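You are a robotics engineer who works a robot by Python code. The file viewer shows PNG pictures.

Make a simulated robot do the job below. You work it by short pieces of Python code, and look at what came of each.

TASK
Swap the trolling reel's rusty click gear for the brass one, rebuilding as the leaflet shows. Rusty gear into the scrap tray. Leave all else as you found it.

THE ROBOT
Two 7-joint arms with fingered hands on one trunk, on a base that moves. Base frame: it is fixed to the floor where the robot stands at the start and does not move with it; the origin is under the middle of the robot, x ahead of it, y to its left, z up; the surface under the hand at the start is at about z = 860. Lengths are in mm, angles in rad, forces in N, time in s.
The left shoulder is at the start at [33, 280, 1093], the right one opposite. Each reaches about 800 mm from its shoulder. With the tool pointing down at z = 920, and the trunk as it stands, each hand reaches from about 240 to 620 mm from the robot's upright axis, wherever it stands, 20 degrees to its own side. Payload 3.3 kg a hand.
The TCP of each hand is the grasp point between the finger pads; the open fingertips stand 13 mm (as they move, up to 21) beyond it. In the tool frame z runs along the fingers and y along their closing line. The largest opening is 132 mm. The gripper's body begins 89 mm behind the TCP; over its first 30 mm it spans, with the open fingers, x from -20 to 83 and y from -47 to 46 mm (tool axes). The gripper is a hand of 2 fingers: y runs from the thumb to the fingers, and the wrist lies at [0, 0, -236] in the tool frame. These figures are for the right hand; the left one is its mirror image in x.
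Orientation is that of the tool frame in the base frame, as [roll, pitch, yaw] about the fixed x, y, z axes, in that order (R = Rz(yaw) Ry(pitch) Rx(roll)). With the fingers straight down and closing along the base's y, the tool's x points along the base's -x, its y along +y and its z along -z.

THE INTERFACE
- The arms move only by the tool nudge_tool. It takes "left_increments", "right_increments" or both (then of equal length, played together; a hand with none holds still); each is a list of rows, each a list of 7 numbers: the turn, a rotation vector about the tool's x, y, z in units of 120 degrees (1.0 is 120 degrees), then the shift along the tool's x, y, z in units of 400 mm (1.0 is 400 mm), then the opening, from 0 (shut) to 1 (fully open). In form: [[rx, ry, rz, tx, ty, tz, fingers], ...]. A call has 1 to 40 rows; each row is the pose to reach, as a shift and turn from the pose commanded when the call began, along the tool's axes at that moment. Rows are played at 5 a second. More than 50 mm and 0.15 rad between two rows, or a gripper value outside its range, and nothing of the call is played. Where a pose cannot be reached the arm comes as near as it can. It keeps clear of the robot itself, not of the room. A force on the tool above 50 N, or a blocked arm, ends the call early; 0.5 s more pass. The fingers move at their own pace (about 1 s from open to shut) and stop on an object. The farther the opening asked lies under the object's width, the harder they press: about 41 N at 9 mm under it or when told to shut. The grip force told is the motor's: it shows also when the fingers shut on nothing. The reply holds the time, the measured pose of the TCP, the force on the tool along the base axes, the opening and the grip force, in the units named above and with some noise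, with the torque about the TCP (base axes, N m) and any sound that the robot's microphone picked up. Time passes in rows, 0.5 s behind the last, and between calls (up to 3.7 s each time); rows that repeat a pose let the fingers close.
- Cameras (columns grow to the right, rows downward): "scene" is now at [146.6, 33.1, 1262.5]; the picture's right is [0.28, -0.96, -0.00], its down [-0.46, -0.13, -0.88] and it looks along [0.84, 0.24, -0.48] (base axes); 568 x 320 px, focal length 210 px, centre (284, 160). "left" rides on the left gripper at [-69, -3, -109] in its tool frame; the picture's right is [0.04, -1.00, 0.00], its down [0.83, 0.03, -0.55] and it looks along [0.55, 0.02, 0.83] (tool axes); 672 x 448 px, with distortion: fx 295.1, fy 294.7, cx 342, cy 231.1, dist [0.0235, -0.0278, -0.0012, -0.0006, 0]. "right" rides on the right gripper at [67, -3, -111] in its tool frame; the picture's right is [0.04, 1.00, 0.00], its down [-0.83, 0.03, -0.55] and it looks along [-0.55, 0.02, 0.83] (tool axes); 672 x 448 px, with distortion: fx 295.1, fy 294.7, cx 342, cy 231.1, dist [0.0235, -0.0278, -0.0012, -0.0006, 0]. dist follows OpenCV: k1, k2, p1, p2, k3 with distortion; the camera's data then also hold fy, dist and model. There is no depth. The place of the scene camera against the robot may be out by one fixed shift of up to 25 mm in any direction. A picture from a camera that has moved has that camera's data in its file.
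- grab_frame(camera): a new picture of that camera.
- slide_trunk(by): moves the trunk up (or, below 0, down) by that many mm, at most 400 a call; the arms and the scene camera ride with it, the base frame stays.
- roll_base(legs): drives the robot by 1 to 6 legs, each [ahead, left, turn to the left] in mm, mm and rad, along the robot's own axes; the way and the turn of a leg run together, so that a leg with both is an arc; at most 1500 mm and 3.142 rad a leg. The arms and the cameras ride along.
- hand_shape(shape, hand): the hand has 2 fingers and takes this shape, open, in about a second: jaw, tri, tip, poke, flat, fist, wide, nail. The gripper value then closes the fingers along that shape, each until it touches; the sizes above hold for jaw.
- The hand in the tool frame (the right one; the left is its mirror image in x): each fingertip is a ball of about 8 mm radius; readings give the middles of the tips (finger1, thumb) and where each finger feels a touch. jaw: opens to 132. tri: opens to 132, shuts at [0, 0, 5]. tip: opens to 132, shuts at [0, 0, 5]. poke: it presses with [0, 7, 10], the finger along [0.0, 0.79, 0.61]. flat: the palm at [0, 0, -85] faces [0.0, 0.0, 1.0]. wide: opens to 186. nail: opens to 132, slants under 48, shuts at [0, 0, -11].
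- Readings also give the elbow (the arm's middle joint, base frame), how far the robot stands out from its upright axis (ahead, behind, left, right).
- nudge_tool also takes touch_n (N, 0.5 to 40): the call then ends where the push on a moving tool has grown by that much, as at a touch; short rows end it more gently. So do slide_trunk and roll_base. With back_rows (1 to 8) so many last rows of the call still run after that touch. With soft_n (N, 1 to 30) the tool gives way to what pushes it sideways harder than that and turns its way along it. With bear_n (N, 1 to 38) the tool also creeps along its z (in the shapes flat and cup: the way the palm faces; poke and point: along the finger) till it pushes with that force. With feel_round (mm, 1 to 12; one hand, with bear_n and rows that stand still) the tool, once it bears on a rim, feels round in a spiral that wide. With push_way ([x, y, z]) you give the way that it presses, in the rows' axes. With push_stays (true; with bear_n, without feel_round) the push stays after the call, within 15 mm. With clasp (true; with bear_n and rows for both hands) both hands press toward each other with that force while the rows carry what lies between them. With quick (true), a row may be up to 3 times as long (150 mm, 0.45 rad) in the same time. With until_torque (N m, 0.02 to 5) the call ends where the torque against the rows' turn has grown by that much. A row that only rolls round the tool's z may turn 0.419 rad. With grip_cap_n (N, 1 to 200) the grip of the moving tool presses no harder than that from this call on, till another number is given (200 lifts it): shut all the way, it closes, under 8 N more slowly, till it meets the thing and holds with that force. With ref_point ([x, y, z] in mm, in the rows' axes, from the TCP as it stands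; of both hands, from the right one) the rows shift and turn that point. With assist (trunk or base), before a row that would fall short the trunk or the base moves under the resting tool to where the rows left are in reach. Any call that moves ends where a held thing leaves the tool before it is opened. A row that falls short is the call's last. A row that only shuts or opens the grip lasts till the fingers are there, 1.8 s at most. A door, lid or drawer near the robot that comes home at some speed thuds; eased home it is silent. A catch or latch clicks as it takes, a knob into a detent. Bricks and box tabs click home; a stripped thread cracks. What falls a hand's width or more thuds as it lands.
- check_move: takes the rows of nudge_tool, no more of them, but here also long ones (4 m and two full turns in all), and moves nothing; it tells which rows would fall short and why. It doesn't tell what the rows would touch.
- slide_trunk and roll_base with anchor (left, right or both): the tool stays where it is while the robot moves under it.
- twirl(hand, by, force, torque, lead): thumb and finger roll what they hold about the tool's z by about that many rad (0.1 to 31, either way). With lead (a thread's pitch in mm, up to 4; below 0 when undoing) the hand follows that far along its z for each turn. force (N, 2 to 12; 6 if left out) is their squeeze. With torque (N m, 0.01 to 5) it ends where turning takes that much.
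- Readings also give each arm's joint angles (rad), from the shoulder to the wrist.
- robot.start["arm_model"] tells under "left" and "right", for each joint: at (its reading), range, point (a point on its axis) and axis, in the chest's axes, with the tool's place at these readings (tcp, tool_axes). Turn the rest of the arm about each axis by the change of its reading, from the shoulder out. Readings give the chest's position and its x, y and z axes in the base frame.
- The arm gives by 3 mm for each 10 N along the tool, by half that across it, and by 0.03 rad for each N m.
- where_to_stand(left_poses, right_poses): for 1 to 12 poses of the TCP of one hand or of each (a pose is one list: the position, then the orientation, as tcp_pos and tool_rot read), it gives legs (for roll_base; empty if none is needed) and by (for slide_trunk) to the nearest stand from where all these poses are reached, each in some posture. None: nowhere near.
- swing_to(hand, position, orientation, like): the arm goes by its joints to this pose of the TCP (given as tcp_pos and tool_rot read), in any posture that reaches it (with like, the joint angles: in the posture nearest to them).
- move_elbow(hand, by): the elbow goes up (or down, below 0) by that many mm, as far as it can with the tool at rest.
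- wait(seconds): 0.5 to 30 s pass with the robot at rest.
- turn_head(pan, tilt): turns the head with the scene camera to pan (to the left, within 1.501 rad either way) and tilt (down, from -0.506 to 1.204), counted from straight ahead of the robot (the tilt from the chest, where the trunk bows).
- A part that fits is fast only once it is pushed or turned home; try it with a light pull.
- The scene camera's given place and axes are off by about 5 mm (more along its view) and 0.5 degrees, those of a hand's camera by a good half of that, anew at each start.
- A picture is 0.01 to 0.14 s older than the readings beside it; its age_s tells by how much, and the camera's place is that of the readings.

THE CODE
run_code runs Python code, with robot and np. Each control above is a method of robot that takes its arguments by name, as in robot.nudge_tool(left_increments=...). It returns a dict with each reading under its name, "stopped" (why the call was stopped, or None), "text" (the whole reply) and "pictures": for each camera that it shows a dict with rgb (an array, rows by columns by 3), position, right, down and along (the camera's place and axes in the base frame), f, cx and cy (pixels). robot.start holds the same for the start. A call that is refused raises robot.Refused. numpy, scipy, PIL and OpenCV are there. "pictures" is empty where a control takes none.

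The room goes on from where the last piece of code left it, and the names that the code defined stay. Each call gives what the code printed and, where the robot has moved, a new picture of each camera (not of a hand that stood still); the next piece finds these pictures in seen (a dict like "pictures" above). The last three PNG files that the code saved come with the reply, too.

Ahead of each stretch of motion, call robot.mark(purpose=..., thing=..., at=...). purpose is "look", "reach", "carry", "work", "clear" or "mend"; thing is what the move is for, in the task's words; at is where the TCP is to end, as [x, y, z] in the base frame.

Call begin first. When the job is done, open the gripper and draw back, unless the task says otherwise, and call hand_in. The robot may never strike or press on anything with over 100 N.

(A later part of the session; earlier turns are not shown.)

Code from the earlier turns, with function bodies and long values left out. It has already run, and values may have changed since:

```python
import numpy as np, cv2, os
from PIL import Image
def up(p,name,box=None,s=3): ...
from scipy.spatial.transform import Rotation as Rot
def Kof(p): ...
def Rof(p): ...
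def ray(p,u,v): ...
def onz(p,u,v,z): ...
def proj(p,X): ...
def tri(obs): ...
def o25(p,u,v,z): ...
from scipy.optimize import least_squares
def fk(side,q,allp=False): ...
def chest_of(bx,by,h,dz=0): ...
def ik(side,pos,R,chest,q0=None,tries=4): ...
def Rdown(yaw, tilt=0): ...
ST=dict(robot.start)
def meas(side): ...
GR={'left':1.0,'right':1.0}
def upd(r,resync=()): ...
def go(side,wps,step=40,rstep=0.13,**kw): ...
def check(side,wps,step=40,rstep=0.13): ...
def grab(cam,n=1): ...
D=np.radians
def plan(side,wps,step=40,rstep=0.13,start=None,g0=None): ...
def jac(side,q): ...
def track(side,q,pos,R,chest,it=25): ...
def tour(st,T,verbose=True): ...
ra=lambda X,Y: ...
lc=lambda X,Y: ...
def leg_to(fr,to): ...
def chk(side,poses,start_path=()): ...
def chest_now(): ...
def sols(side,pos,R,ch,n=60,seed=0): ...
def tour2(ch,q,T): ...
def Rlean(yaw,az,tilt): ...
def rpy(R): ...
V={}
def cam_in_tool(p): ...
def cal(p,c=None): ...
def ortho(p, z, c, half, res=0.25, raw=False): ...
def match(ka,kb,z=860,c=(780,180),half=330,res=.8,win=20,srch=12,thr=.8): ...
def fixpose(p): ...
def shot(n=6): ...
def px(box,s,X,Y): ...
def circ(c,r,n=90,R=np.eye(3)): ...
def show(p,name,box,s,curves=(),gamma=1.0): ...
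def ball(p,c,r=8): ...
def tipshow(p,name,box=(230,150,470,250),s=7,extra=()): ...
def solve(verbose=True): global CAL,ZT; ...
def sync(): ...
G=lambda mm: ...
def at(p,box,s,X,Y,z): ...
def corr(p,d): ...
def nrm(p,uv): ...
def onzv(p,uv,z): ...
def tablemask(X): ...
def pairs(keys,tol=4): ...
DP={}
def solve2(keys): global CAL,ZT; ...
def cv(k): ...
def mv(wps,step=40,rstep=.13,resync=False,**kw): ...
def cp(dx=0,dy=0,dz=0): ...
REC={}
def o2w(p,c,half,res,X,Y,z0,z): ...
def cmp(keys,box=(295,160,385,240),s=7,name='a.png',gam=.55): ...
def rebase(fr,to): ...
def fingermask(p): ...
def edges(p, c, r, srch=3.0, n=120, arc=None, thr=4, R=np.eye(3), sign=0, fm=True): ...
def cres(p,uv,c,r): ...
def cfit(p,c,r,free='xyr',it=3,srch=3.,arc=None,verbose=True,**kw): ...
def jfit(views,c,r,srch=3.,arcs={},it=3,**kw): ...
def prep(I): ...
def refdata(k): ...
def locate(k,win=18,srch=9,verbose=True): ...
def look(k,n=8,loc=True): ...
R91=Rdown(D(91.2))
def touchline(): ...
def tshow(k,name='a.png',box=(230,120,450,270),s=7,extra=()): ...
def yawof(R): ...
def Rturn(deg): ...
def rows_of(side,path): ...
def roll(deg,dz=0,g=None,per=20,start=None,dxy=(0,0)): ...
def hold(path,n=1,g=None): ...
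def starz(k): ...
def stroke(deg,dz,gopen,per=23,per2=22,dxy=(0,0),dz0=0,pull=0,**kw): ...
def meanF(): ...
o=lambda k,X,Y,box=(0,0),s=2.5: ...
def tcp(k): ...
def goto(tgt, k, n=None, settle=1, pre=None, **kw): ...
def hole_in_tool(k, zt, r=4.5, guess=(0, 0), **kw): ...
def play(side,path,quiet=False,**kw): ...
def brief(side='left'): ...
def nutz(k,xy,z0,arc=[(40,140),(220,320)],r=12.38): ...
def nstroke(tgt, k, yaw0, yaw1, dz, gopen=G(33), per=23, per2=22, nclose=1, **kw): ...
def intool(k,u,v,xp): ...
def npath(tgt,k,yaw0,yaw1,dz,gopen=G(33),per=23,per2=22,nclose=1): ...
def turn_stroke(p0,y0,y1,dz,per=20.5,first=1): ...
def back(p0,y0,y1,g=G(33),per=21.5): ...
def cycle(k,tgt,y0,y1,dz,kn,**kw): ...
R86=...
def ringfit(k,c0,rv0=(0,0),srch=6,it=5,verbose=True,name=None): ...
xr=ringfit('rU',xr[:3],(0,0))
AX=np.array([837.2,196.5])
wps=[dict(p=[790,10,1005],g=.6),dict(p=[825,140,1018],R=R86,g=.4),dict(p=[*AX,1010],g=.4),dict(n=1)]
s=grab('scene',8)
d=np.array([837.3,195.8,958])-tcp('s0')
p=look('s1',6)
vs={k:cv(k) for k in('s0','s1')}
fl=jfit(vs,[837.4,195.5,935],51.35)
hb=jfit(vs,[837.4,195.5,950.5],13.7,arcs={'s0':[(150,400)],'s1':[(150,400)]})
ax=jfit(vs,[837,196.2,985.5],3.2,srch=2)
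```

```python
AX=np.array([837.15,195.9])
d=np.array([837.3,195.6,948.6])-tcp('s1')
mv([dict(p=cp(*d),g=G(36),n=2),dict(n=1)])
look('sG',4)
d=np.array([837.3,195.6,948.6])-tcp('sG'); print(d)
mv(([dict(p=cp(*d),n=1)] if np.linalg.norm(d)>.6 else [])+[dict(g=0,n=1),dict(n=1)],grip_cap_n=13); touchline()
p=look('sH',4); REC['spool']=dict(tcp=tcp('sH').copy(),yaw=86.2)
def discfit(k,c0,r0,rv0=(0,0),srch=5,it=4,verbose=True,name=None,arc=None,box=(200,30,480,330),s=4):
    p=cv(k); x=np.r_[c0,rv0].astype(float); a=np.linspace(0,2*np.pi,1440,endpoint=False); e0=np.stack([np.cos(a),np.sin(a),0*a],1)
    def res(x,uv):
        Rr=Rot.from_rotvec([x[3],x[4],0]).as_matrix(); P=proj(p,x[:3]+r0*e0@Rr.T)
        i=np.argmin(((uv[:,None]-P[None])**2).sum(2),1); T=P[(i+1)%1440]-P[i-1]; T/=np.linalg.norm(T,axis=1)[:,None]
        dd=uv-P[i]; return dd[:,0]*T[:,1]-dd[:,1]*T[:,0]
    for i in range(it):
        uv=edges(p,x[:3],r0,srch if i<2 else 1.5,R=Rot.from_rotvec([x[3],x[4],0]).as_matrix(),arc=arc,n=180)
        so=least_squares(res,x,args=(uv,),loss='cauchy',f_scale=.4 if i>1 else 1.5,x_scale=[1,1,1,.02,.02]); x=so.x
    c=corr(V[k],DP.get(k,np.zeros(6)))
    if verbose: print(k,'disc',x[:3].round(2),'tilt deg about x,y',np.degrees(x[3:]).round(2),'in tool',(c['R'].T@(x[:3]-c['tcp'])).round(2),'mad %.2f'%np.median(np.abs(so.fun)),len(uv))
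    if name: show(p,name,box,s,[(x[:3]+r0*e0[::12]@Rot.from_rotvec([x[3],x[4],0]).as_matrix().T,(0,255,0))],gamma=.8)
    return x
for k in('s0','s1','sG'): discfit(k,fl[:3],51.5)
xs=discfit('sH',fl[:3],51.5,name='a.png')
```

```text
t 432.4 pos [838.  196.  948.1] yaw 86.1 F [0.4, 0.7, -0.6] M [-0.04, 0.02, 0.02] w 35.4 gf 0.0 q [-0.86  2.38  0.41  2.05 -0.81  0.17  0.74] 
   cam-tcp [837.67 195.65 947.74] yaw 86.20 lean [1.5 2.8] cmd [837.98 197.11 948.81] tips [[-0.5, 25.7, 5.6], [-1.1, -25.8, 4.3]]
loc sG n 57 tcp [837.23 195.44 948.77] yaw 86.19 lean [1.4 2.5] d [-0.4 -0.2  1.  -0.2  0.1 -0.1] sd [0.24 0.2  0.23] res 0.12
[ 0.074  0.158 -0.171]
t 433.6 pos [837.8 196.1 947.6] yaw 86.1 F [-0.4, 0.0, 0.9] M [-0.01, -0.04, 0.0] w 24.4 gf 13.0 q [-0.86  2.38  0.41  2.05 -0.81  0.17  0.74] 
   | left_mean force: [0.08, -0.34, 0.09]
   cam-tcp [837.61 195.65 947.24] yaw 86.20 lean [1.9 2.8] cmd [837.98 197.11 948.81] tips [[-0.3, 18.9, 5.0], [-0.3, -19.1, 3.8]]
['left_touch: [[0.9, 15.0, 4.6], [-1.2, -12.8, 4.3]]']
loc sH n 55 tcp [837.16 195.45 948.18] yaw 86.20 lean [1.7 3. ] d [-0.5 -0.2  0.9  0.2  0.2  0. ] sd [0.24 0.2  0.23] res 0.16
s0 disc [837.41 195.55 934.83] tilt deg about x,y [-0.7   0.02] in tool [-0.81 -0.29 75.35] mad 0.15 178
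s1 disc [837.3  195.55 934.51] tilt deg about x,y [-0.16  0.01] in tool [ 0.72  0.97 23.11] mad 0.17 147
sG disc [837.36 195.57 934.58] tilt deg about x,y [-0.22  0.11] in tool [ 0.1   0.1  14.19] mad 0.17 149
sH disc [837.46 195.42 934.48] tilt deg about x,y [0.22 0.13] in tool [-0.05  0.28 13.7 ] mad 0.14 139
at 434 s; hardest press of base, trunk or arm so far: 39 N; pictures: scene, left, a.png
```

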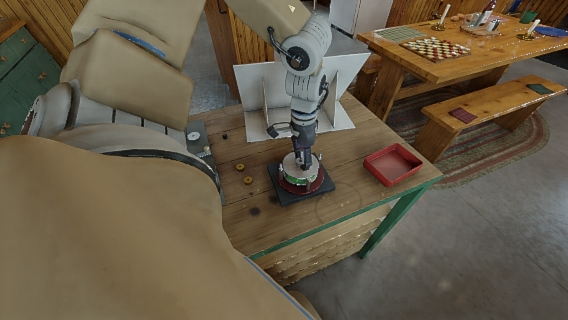

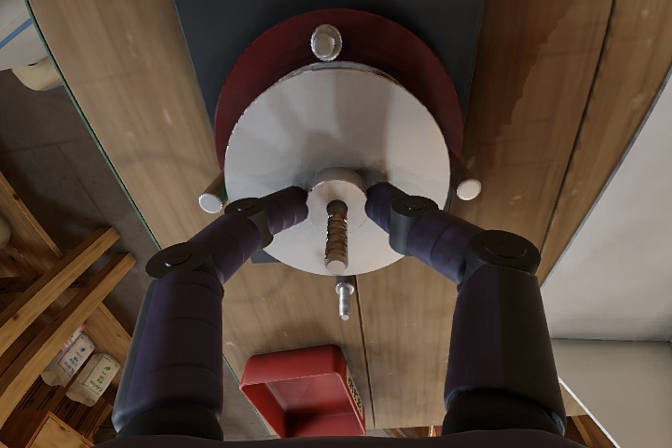

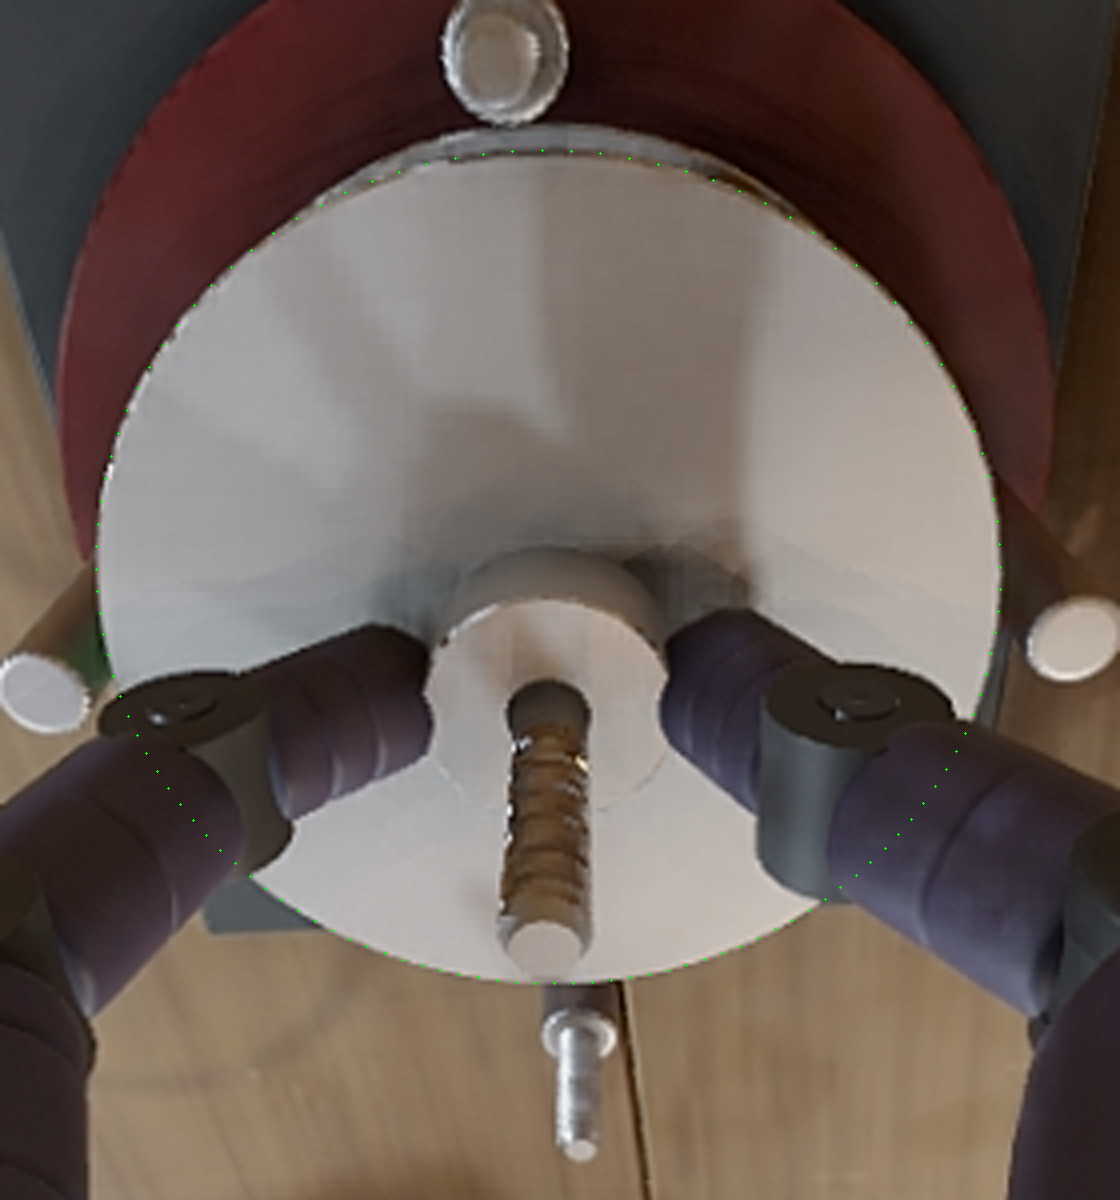

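```python
cfit(cv('sH'),[837.4,195.5,908],51.5,'z',arc=[(250,280)],srch=4)
robot.mark(purpose='carry',thing='spool',at=[770,-265,915])
mv([dict(p=cp(-.2,.3,6),n=2),dict(p=cp(-.2,.3,40),step=5)],touch_n=7); touchline()
p=look('sL',4); xs=discfit('sL',tcp('sL')-[0,0,13.7],51.5,name='a.png')
s=grab('scene',8); show(s,'b.png',(255,125,345,215),10,gamma=.8);
```

```text
fit {'x': 837.4, 'y': 195.5, 'z': 902.8, 'r': 51.5} n 8 mad 0.07
t 435.9 pos [836.9 195.9 990.2] yaw 86.1 F [1.2, 0.3, -4.7] M [0.02, -0.04, 0.01] w 23.0 gf 13.2 q [-0.72  2.38  0.41  2.08 -0.87  0.28  0.75] 
   cam-tcp [838.51 196.81 989.59] yaw 86.24 lean [4.1 3.3] cmd [837.78 197.41 988.81] tips [[-0.3, 18.9, 5.0], [-0.3, -19.1, 3.8]]
['left_touch: [[0.9, 13.1, 4.9], [-1.0, -12.7, 4.1]]']
loc sL n 69 tcp [836.11 196.43 989.84] yaw 86.19 lean [2.5 3.2] d [-2.4 -0.4  0.2 -0.   1.6 -0.8] sd [0.33 0.25 0.25] res 0.15
sL disc [836.43 196.32 975.05] tilt deg about x,y [-1.02 -0.15] in tool [-0.14  0.29 14.78] mad 0.21 143
at 436 s; hardest press of base, trunk or arm so far: 39 N; pictures: scene, left, a.png, b.png
```

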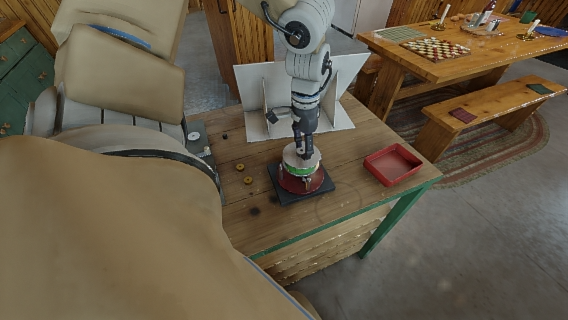

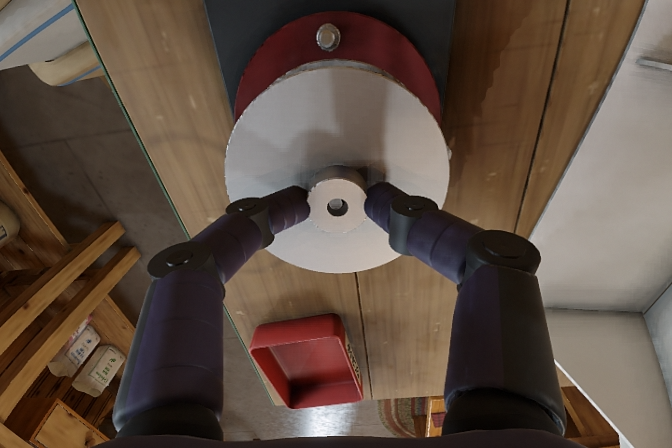

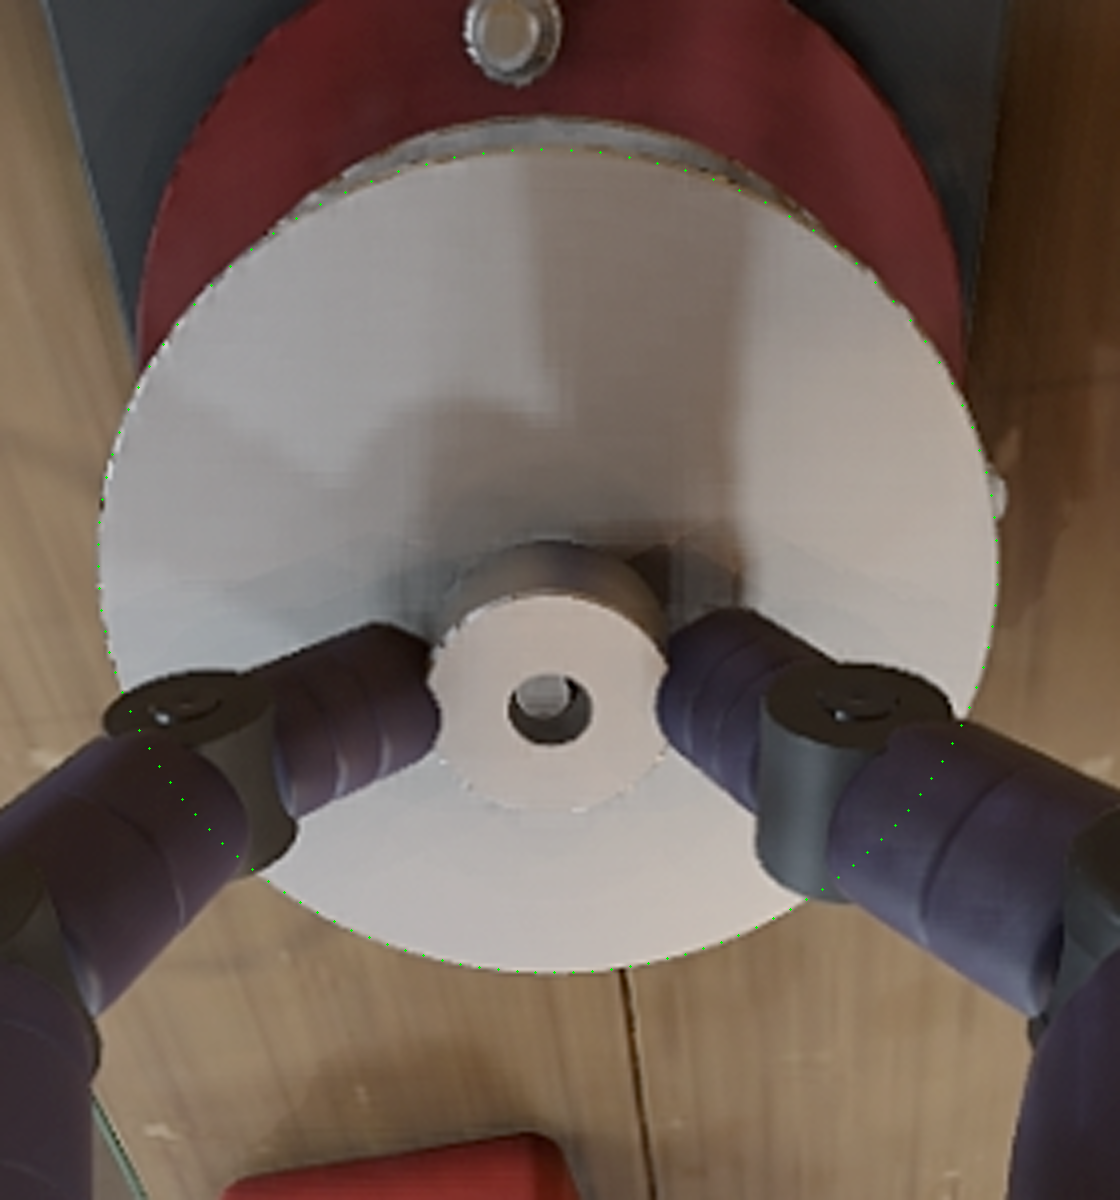

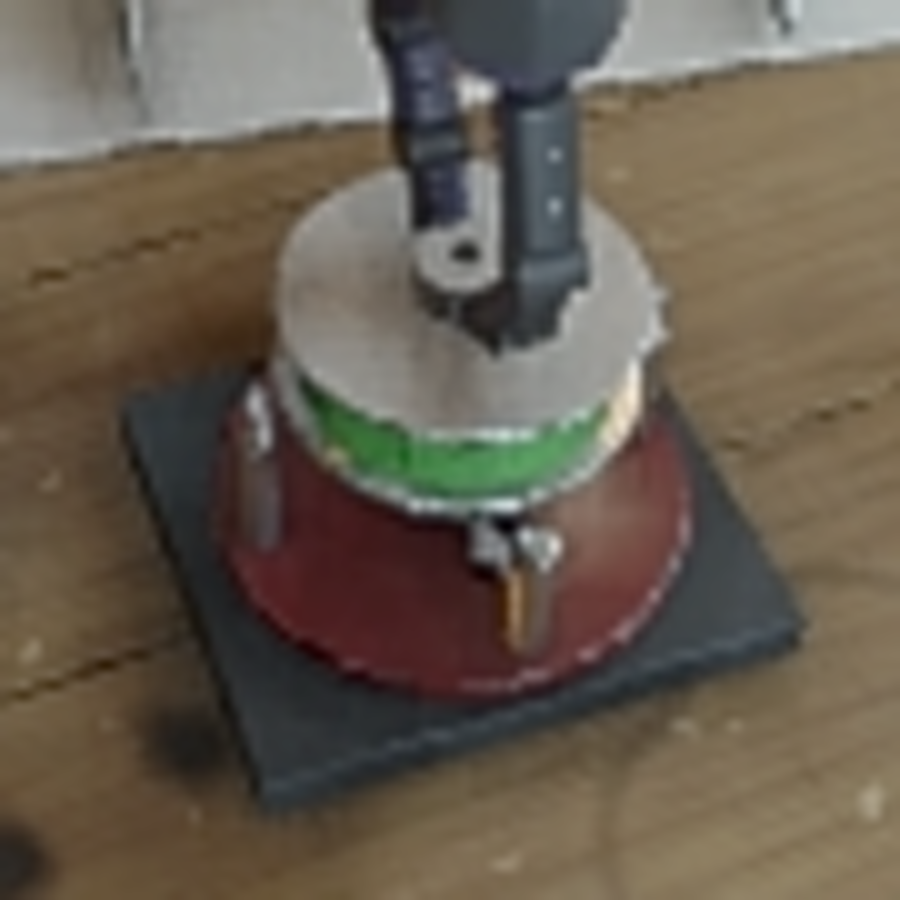

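```python
mv([dict(p=cp(.7,-.4,6),n=2),dict(p=cp(.7,-.4,54),step=8)],grip_cap_n=18); touchline()
p=look('sM',4); xs=discfit('sM',tcp('sM')-[0,0,14.8],51.5,name='a.png')
wps=[dict(p=[822,70,1040],step=32),dict(p=[790,-140,990],R=R91,step=36),dict(p=[772,-258,945],step=32),dict(p=[770,-265,925],step=12),dict(n=1)]
t=check('left',wps+[dict(p=[770,-265,912])])
s=grab('scene',8); show(s,'b.png',(255,125,345,215),10,gamma=.8);
```

```text
t 437.8 pos [ 836.3  196.1 1043.5] yaw 86.1 F [0.2, -1.1, -3.6] M [-0.01, 0.05, 0.02] w 21.4 gf 17.7 q [-0.58  2.36  0.48  2.08 -1.01  0.42  0.73] 
   cam-tcp [ 836.84  195.76 1042.74] yaw 86.31 lean [2.4 2.8] cmd [ 838.48  197.01 1042.81] tips [[0.9, 18.2, 4.9], [-0.3, -19.1, 3.8]]
['left_touch: [[0.6, 14.3, 5.3], [-1.9, -12.6, 3.7]]']
loc sM n 50 tcp [ 836.36  195.75 1043.23] yaw 86.21 lean [1.4 3.9] d [-0.5 -0.   0.5  1.1  1.  -1.7] sd [0.43 0.39 0.37] res 0.11
sM disc [ 836.83  195.39 1028.12] tilt deg about x,y [-0.46 -0.54] in tool [-0.39  0.48 15.11] mad 0.17 136
left hand would fall short: row 6, 7, 8, 9, 10, 11, 12, 13, 14, 15, 16 (row 6: joint 4 at its end (1 is at the shoulder); short by 7.0 mm and 0.0 rad; another posture of the arm reaches the last pose; with assist the robot looks for a place from which the rows are in reach)
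left fingertips at the last pose, as now bent (base frame): [[788.0, -266.0, 906.0], [751.0, -267.0, 908.0]]
at 438 s; hardest press of base, trunk or arm so far: 39 N; pictures: scene, left, a.png, b.png
```

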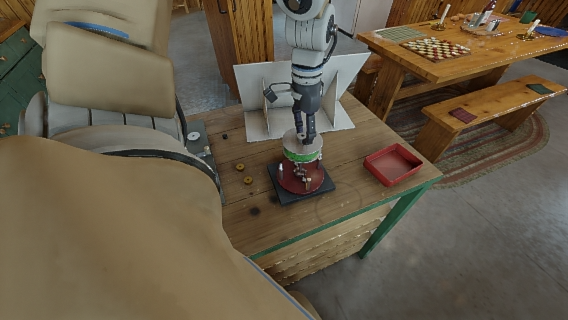

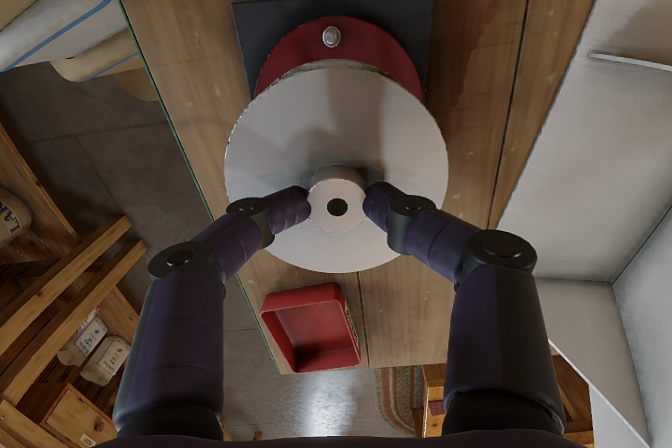

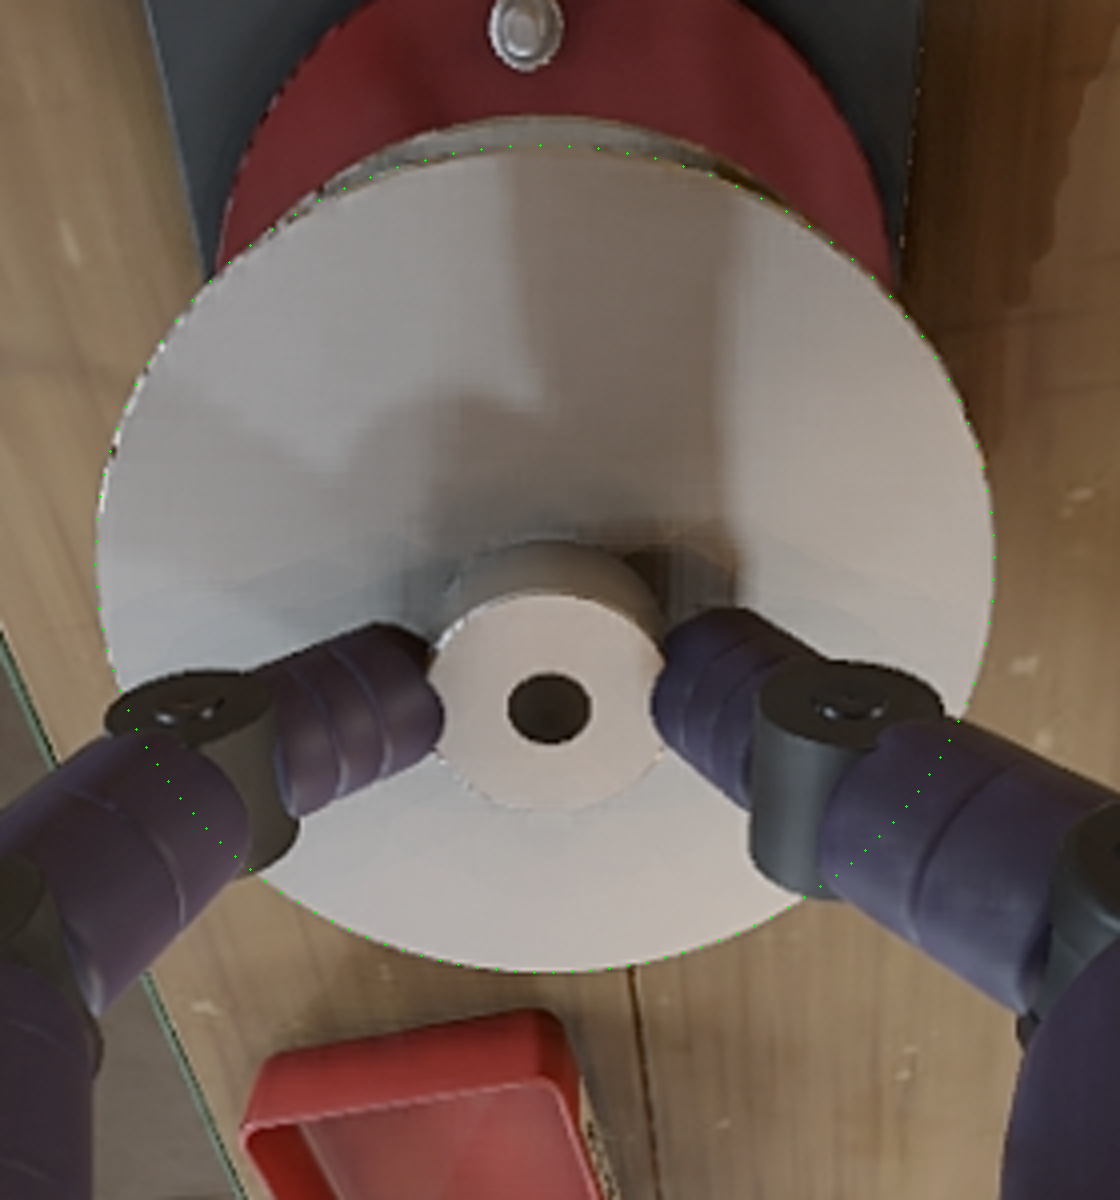

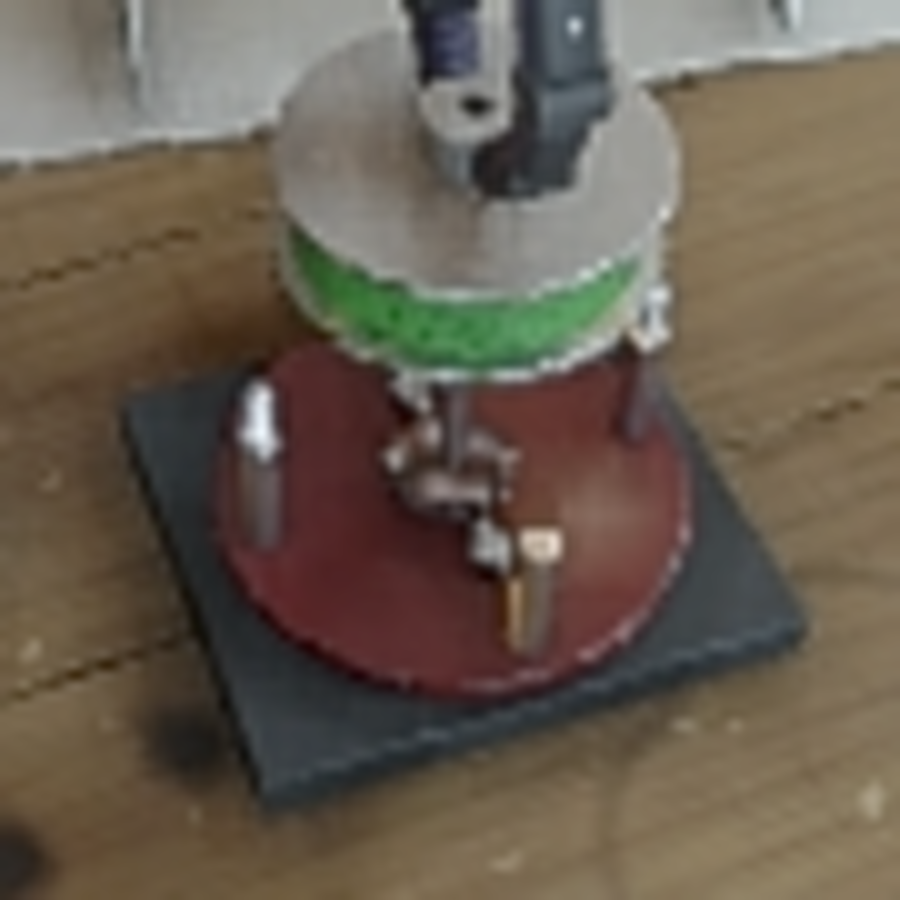

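```python
cands={}
for nm,(a,b,c) in dict(A=([800,95,1045],[740,-80,985],[740,-262]),B=([790,95,1045],[715,-80,985],[725,-262]),C=([785,95,1045],[700,-80,985],[715,-265])).items():
    wps=[dict(p=cp(0,0,5),n=1),dict(p=a,step=30),dict(p=b,R=R91,step=36),dict(p=[c[0],c[1]+6,945],step=32),dict(p=[*c,927],step=10),dict(n=1)]
    cands[nm]=wps; print(nm,end=' '); t=check('left',wps+[dict(p=[*c,912])])
```

```text
A every row is in reach
left fingertips at the last pose, as now bent (base frame): [[758.0, -263.0, 907.0], [721.0, -264.0, 908.0]]
B every row is in reach
left fingertips at the last pose, as now bent (base frame): [[743.0, -263.0, 907.0], [706.0, -264.0, 908.0]]
C every row is in reach
left fingertips at the last pose, as now bent (base frame): [[733.0, -266.0, 907.0], [696.0, -267.0, 908.0]]
at 438 s; hardest press of base, trunk or arm so far: 39 N; pictures: scene
```

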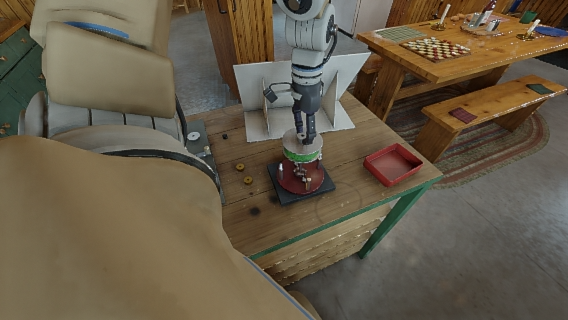

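```python
robot.mark(purpose='carry',thing='spool',at=[740,-262,916])
mv(cands['A']); touchline()
V['sP']=shot(4); DP.pop('sP',None); xs=discfit('sP',tcp('sP')-[0,0,15],51.5)
Image.fromarray(V['sP']['rgb']).resize((1344,896),Image.BICUBIC).save('a.png')
s=grab('scene',8); show(s,'b.png',(255,125,345,215),10,gamma=.8);
```

```text
t 442.0 pos [ 738.9 -264.2  927.8] yaw 91.1 F [-0.2, -0.6, -3.8] M [-0.01, -0.02, 0.0] w 21.0 gf 18.2 q [ 0.83  2.48 -2.    2.05 -0.52  0.16 -0.71] 
   cam-tcp [ 739.82 -264.03  928.57] yaw 91.19 lean [-3.5 -2.4] cmd [ 740. -262.  927.] tips [[0.9, 18.2, 4.9], [0.5, -17.7, 4.5]]
['left_touch: [[0.8, 13.5, 5.2], [-0.3, -12.7, 4.2]]']
sP disc [ 739.96 -264.02  914.14] tilt deg about x,y [-1.29 -0.32] in tool [ 0.04  0.19 14.43] mad 0.20 131
at 442 s; hardest press of base, trunk or arm so far: 39 N; pictures: scene, left, a.png, b.png
```

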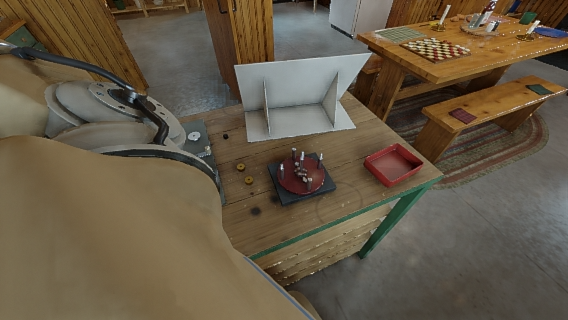

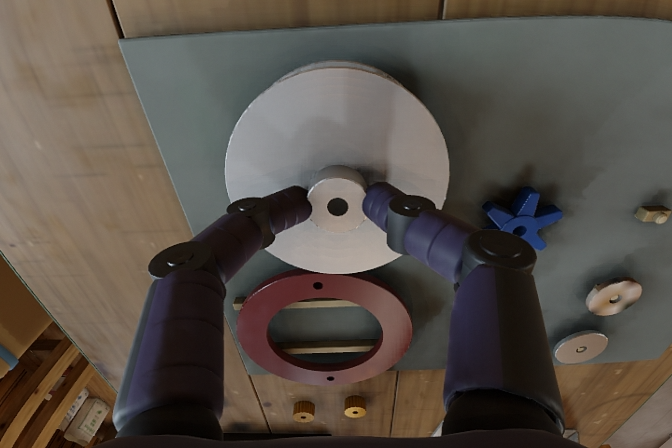

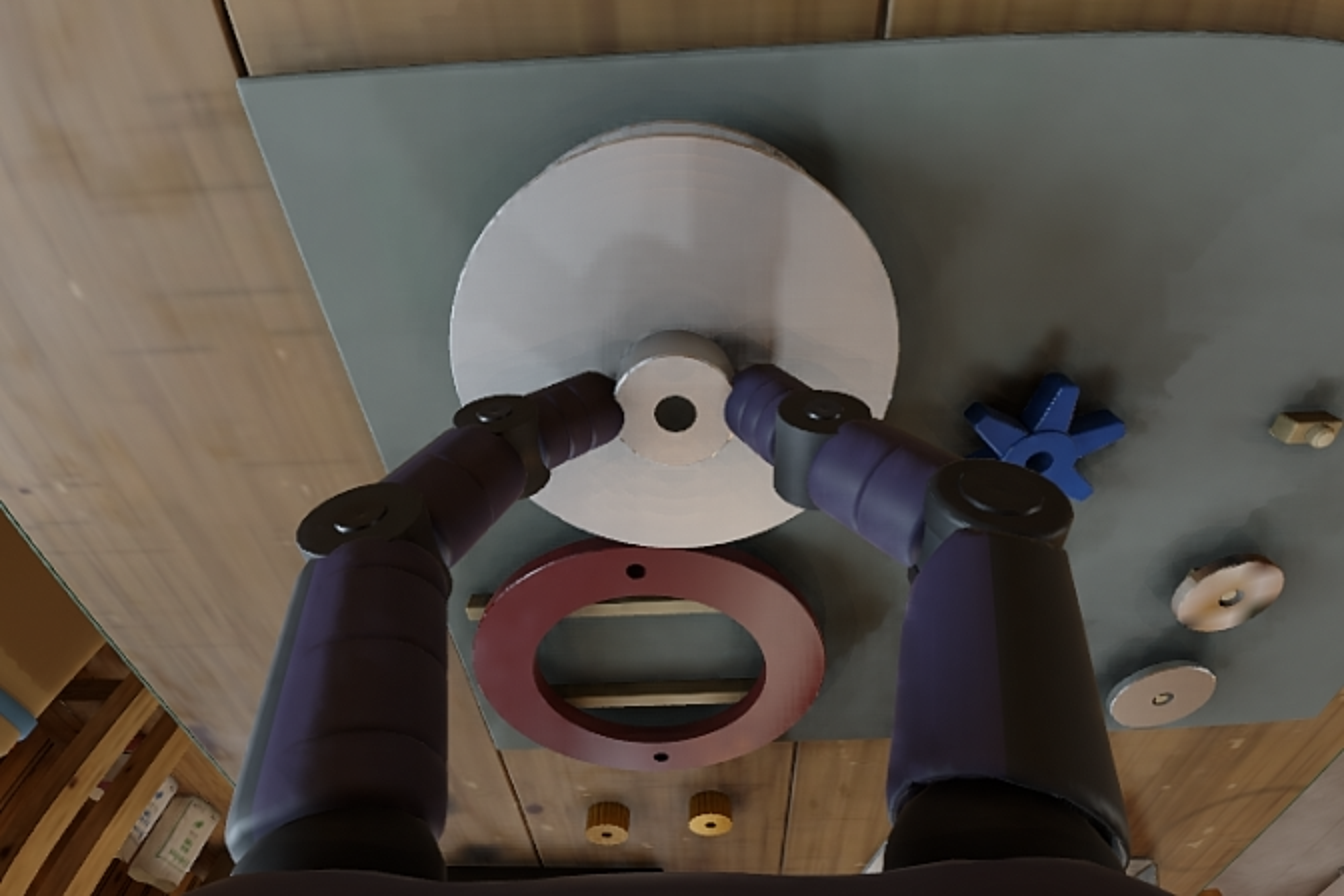

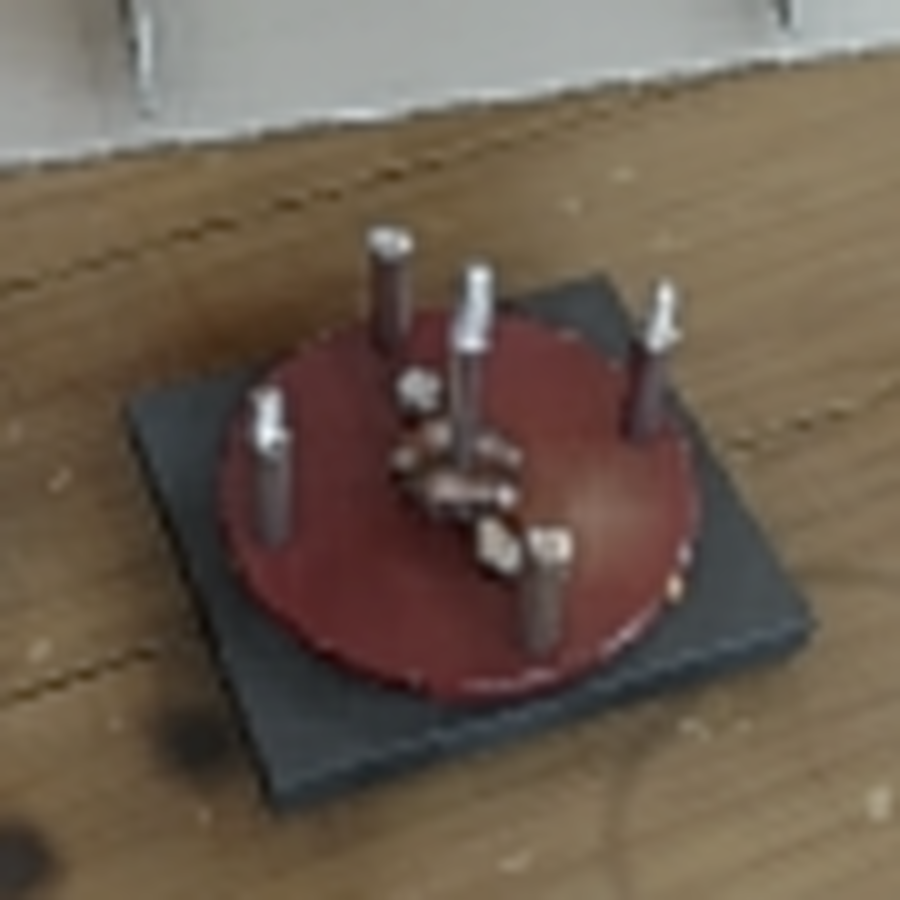

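```python
mv([dict(p=cp(0,0,-6),n=2),dict(p=cp(0,0,-18),step=1.6)],touch_n=4); touchline()
V['sD']=shot(4); DP.pop('sD',None); xs=discfit('sD',tcp('sD')-[0,0,14.5],51.5,name='a.png')
```

```text
t 444.0 pos [ 738.1 -263.4  916.3] yaw 91.1 F [-0.4, 0.0, -2.5] M [-0.03, 0.04, 0.01] w 21.0 gf 17.7 q [ 0.81  2.43 -2.05  2.03 -0.44  0.14 -0.69] STOP stopped in row 8 (left hand): the force on the tool changed by as much as was asked; the commanded pose now li
   cam-tcp [ 739.17 -262.33  916.81] yaw 91.17 lean [-4.2 -3.2] cmd [ 740.  -262.   916.3] tips [[0.9, 18.2, 4.9], [0.5, -17.7, 4.5]]
['left_touch: [[0.7, 13.4, 5.4], [-1.5, -13.4, 4.2]]']
sD disc [ 739.3  -262.33  902.54] tilt deg about x,y [-1.06  0.09] in tool [ 0.04  0.19 14.27] mad 0.26 125
at 444 s; hardest press of base, trunk or arm so far: 39 N; pictures: scene, left, a.png
```

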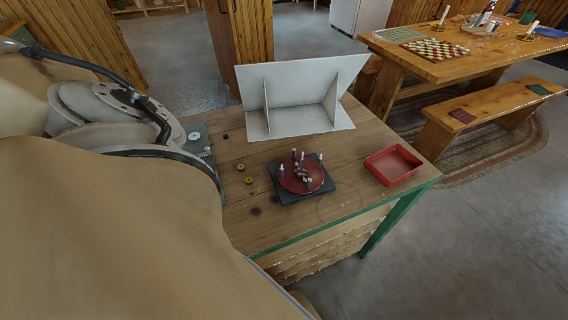

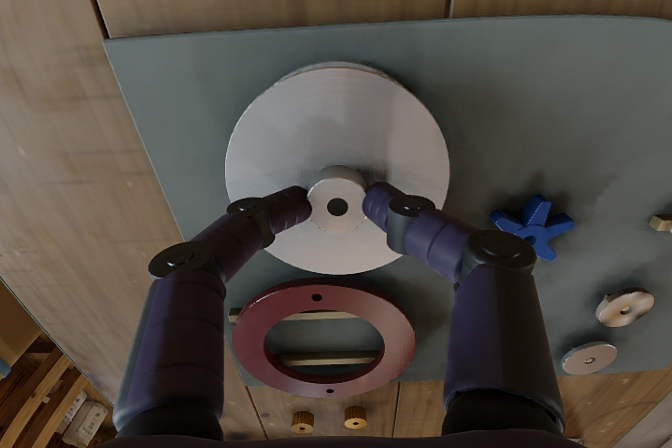

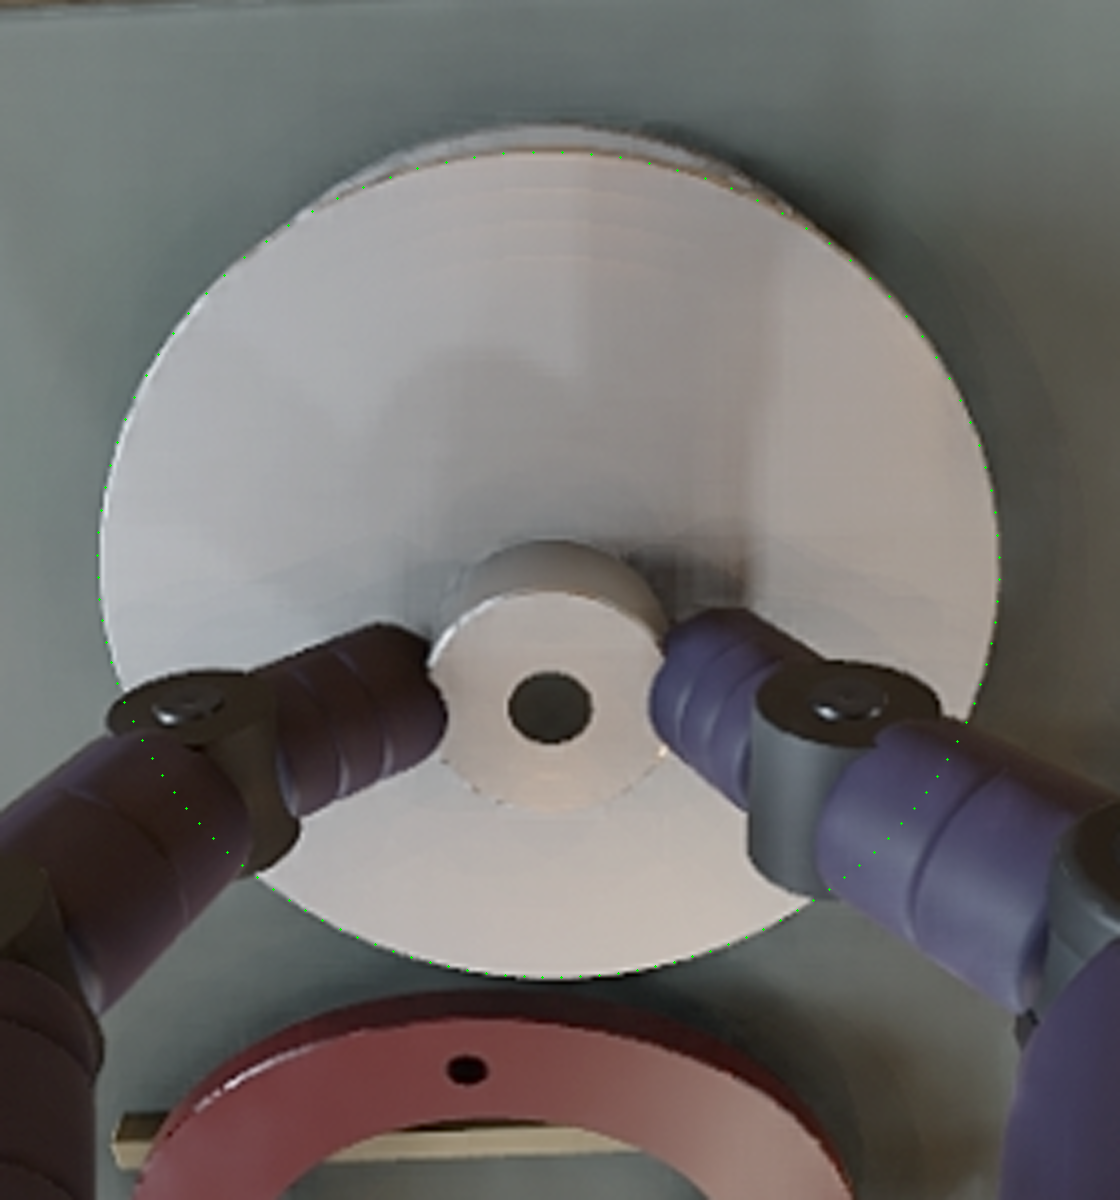

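```python
REC['spool'].update(park=tcp('sD').copy(),parkyaw=91.1,parkcmd=cp())
robot.mark(purpose='clear',thing='spool',at=[740,-258,960])
mv([dict(p=cp(0,0,-.6),g=G(38),n=1),dict(p=cp(0,0,14),n=1),dict(p=cp(0,3,44),n=1)],grip_cap_n=8)
V['sU']=shot(4); DP.pop('sU',None); xs=discfit('sU',xs[:3],51.5); REC['spool']['c']=xs[:3].copy()
robot.mark(purpose='reach',thing='rusty gear',at=[*AX,902])
wps=[dict(p=[740,-80,990],R=Rdown(D(100)),g=G(45)),dict(p=[800,95,1015],R=Rdown(D(120)),g=G(55)),dict(p=[*AX,1008],R=Rdown(D(131)),g=G(58)),dict(n=1)]
if check('left',wps).startswith('every'):
    mv(wps,step=45)
    p=look('g0',8)
    cfit(p,[*AX,986.4],3.0,'xy',srch=2)
    u=proj(p,[[*AX,900]])[0].round().astype(int)
    show(p,'a.png',(u[0]-90,max(0,u[1]-70),u[0]+90,u[1]+70),8,gamma=.65)
    Image.fromarray((255*(ortho(p,900,AX,80,.16)/255.)**.65).astype(np.uint8)).save('b.png')
```

```text
t 445.9 pos [ 739.8 -260.1  960.4] yaw 91.1 F [-0.4, 0.6, -0.4] M [-0.02, -0.01, 0.0] w 39.0 gf 0.1 q [ 0.63  2.51 -1.95  2.09 -0.38  0.24 -0.65] 
   cam-tcp [ 739.32 -260.45  960.46] yaw 91.18 lean [-2.7 -2.5] cmd [ 740.  -259.   960.3] tips [[-0.3, 26.9, 5.5], [0.2, -27.8, 5.0]]
sU disc [ 739.15 -263.38  902.93] tilt deg about x,y [-1.2  -0.06] in tool [-2.8  -0.07 57.54] mad 0.18 152
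every row is in reach
left fingertips at the last pose, as now bent (base frame): [[857.0, 212.0, 1003.0], [815.0, 176.0, 1003.0]]
t 449.1 pos [ 835.6  195.  1008.5] yaw 131.0 F [-0.4, 0.4, 0.0] M [-0.02, 0.0, 0.02] w 57.1 gf 0.0 q [-0.66  2.39  0.41  2.08 -0.9   0.33  1.53] 
   cam-tcp [ 836.23  195.94 1009.42] yaw 131.05 lean [-1.5  0.5] cmd [ 837.15  195.9  1008.  ] tips [[-0.1, 36.3, 4.2], [0.2, -36.8, 5.1]]
loc g0 n 91 tcp [ 835.73  195.4  1008.33] yaw 130.98 lean [-2.2  1.5] d [-0.5 -0.5 -1.1  1.1  0.7 -1.3] sd [0.22 0.17 0.12] res 0.11
fit {'x': 837.43, 'y': 195.78, 'z': 986.4, 'r': 3.0} n 94 mad 0.08
at 449 s; hardest press of base, trunk or arm so far: 39 N; pictures: scene, left, a.png, b.png
```

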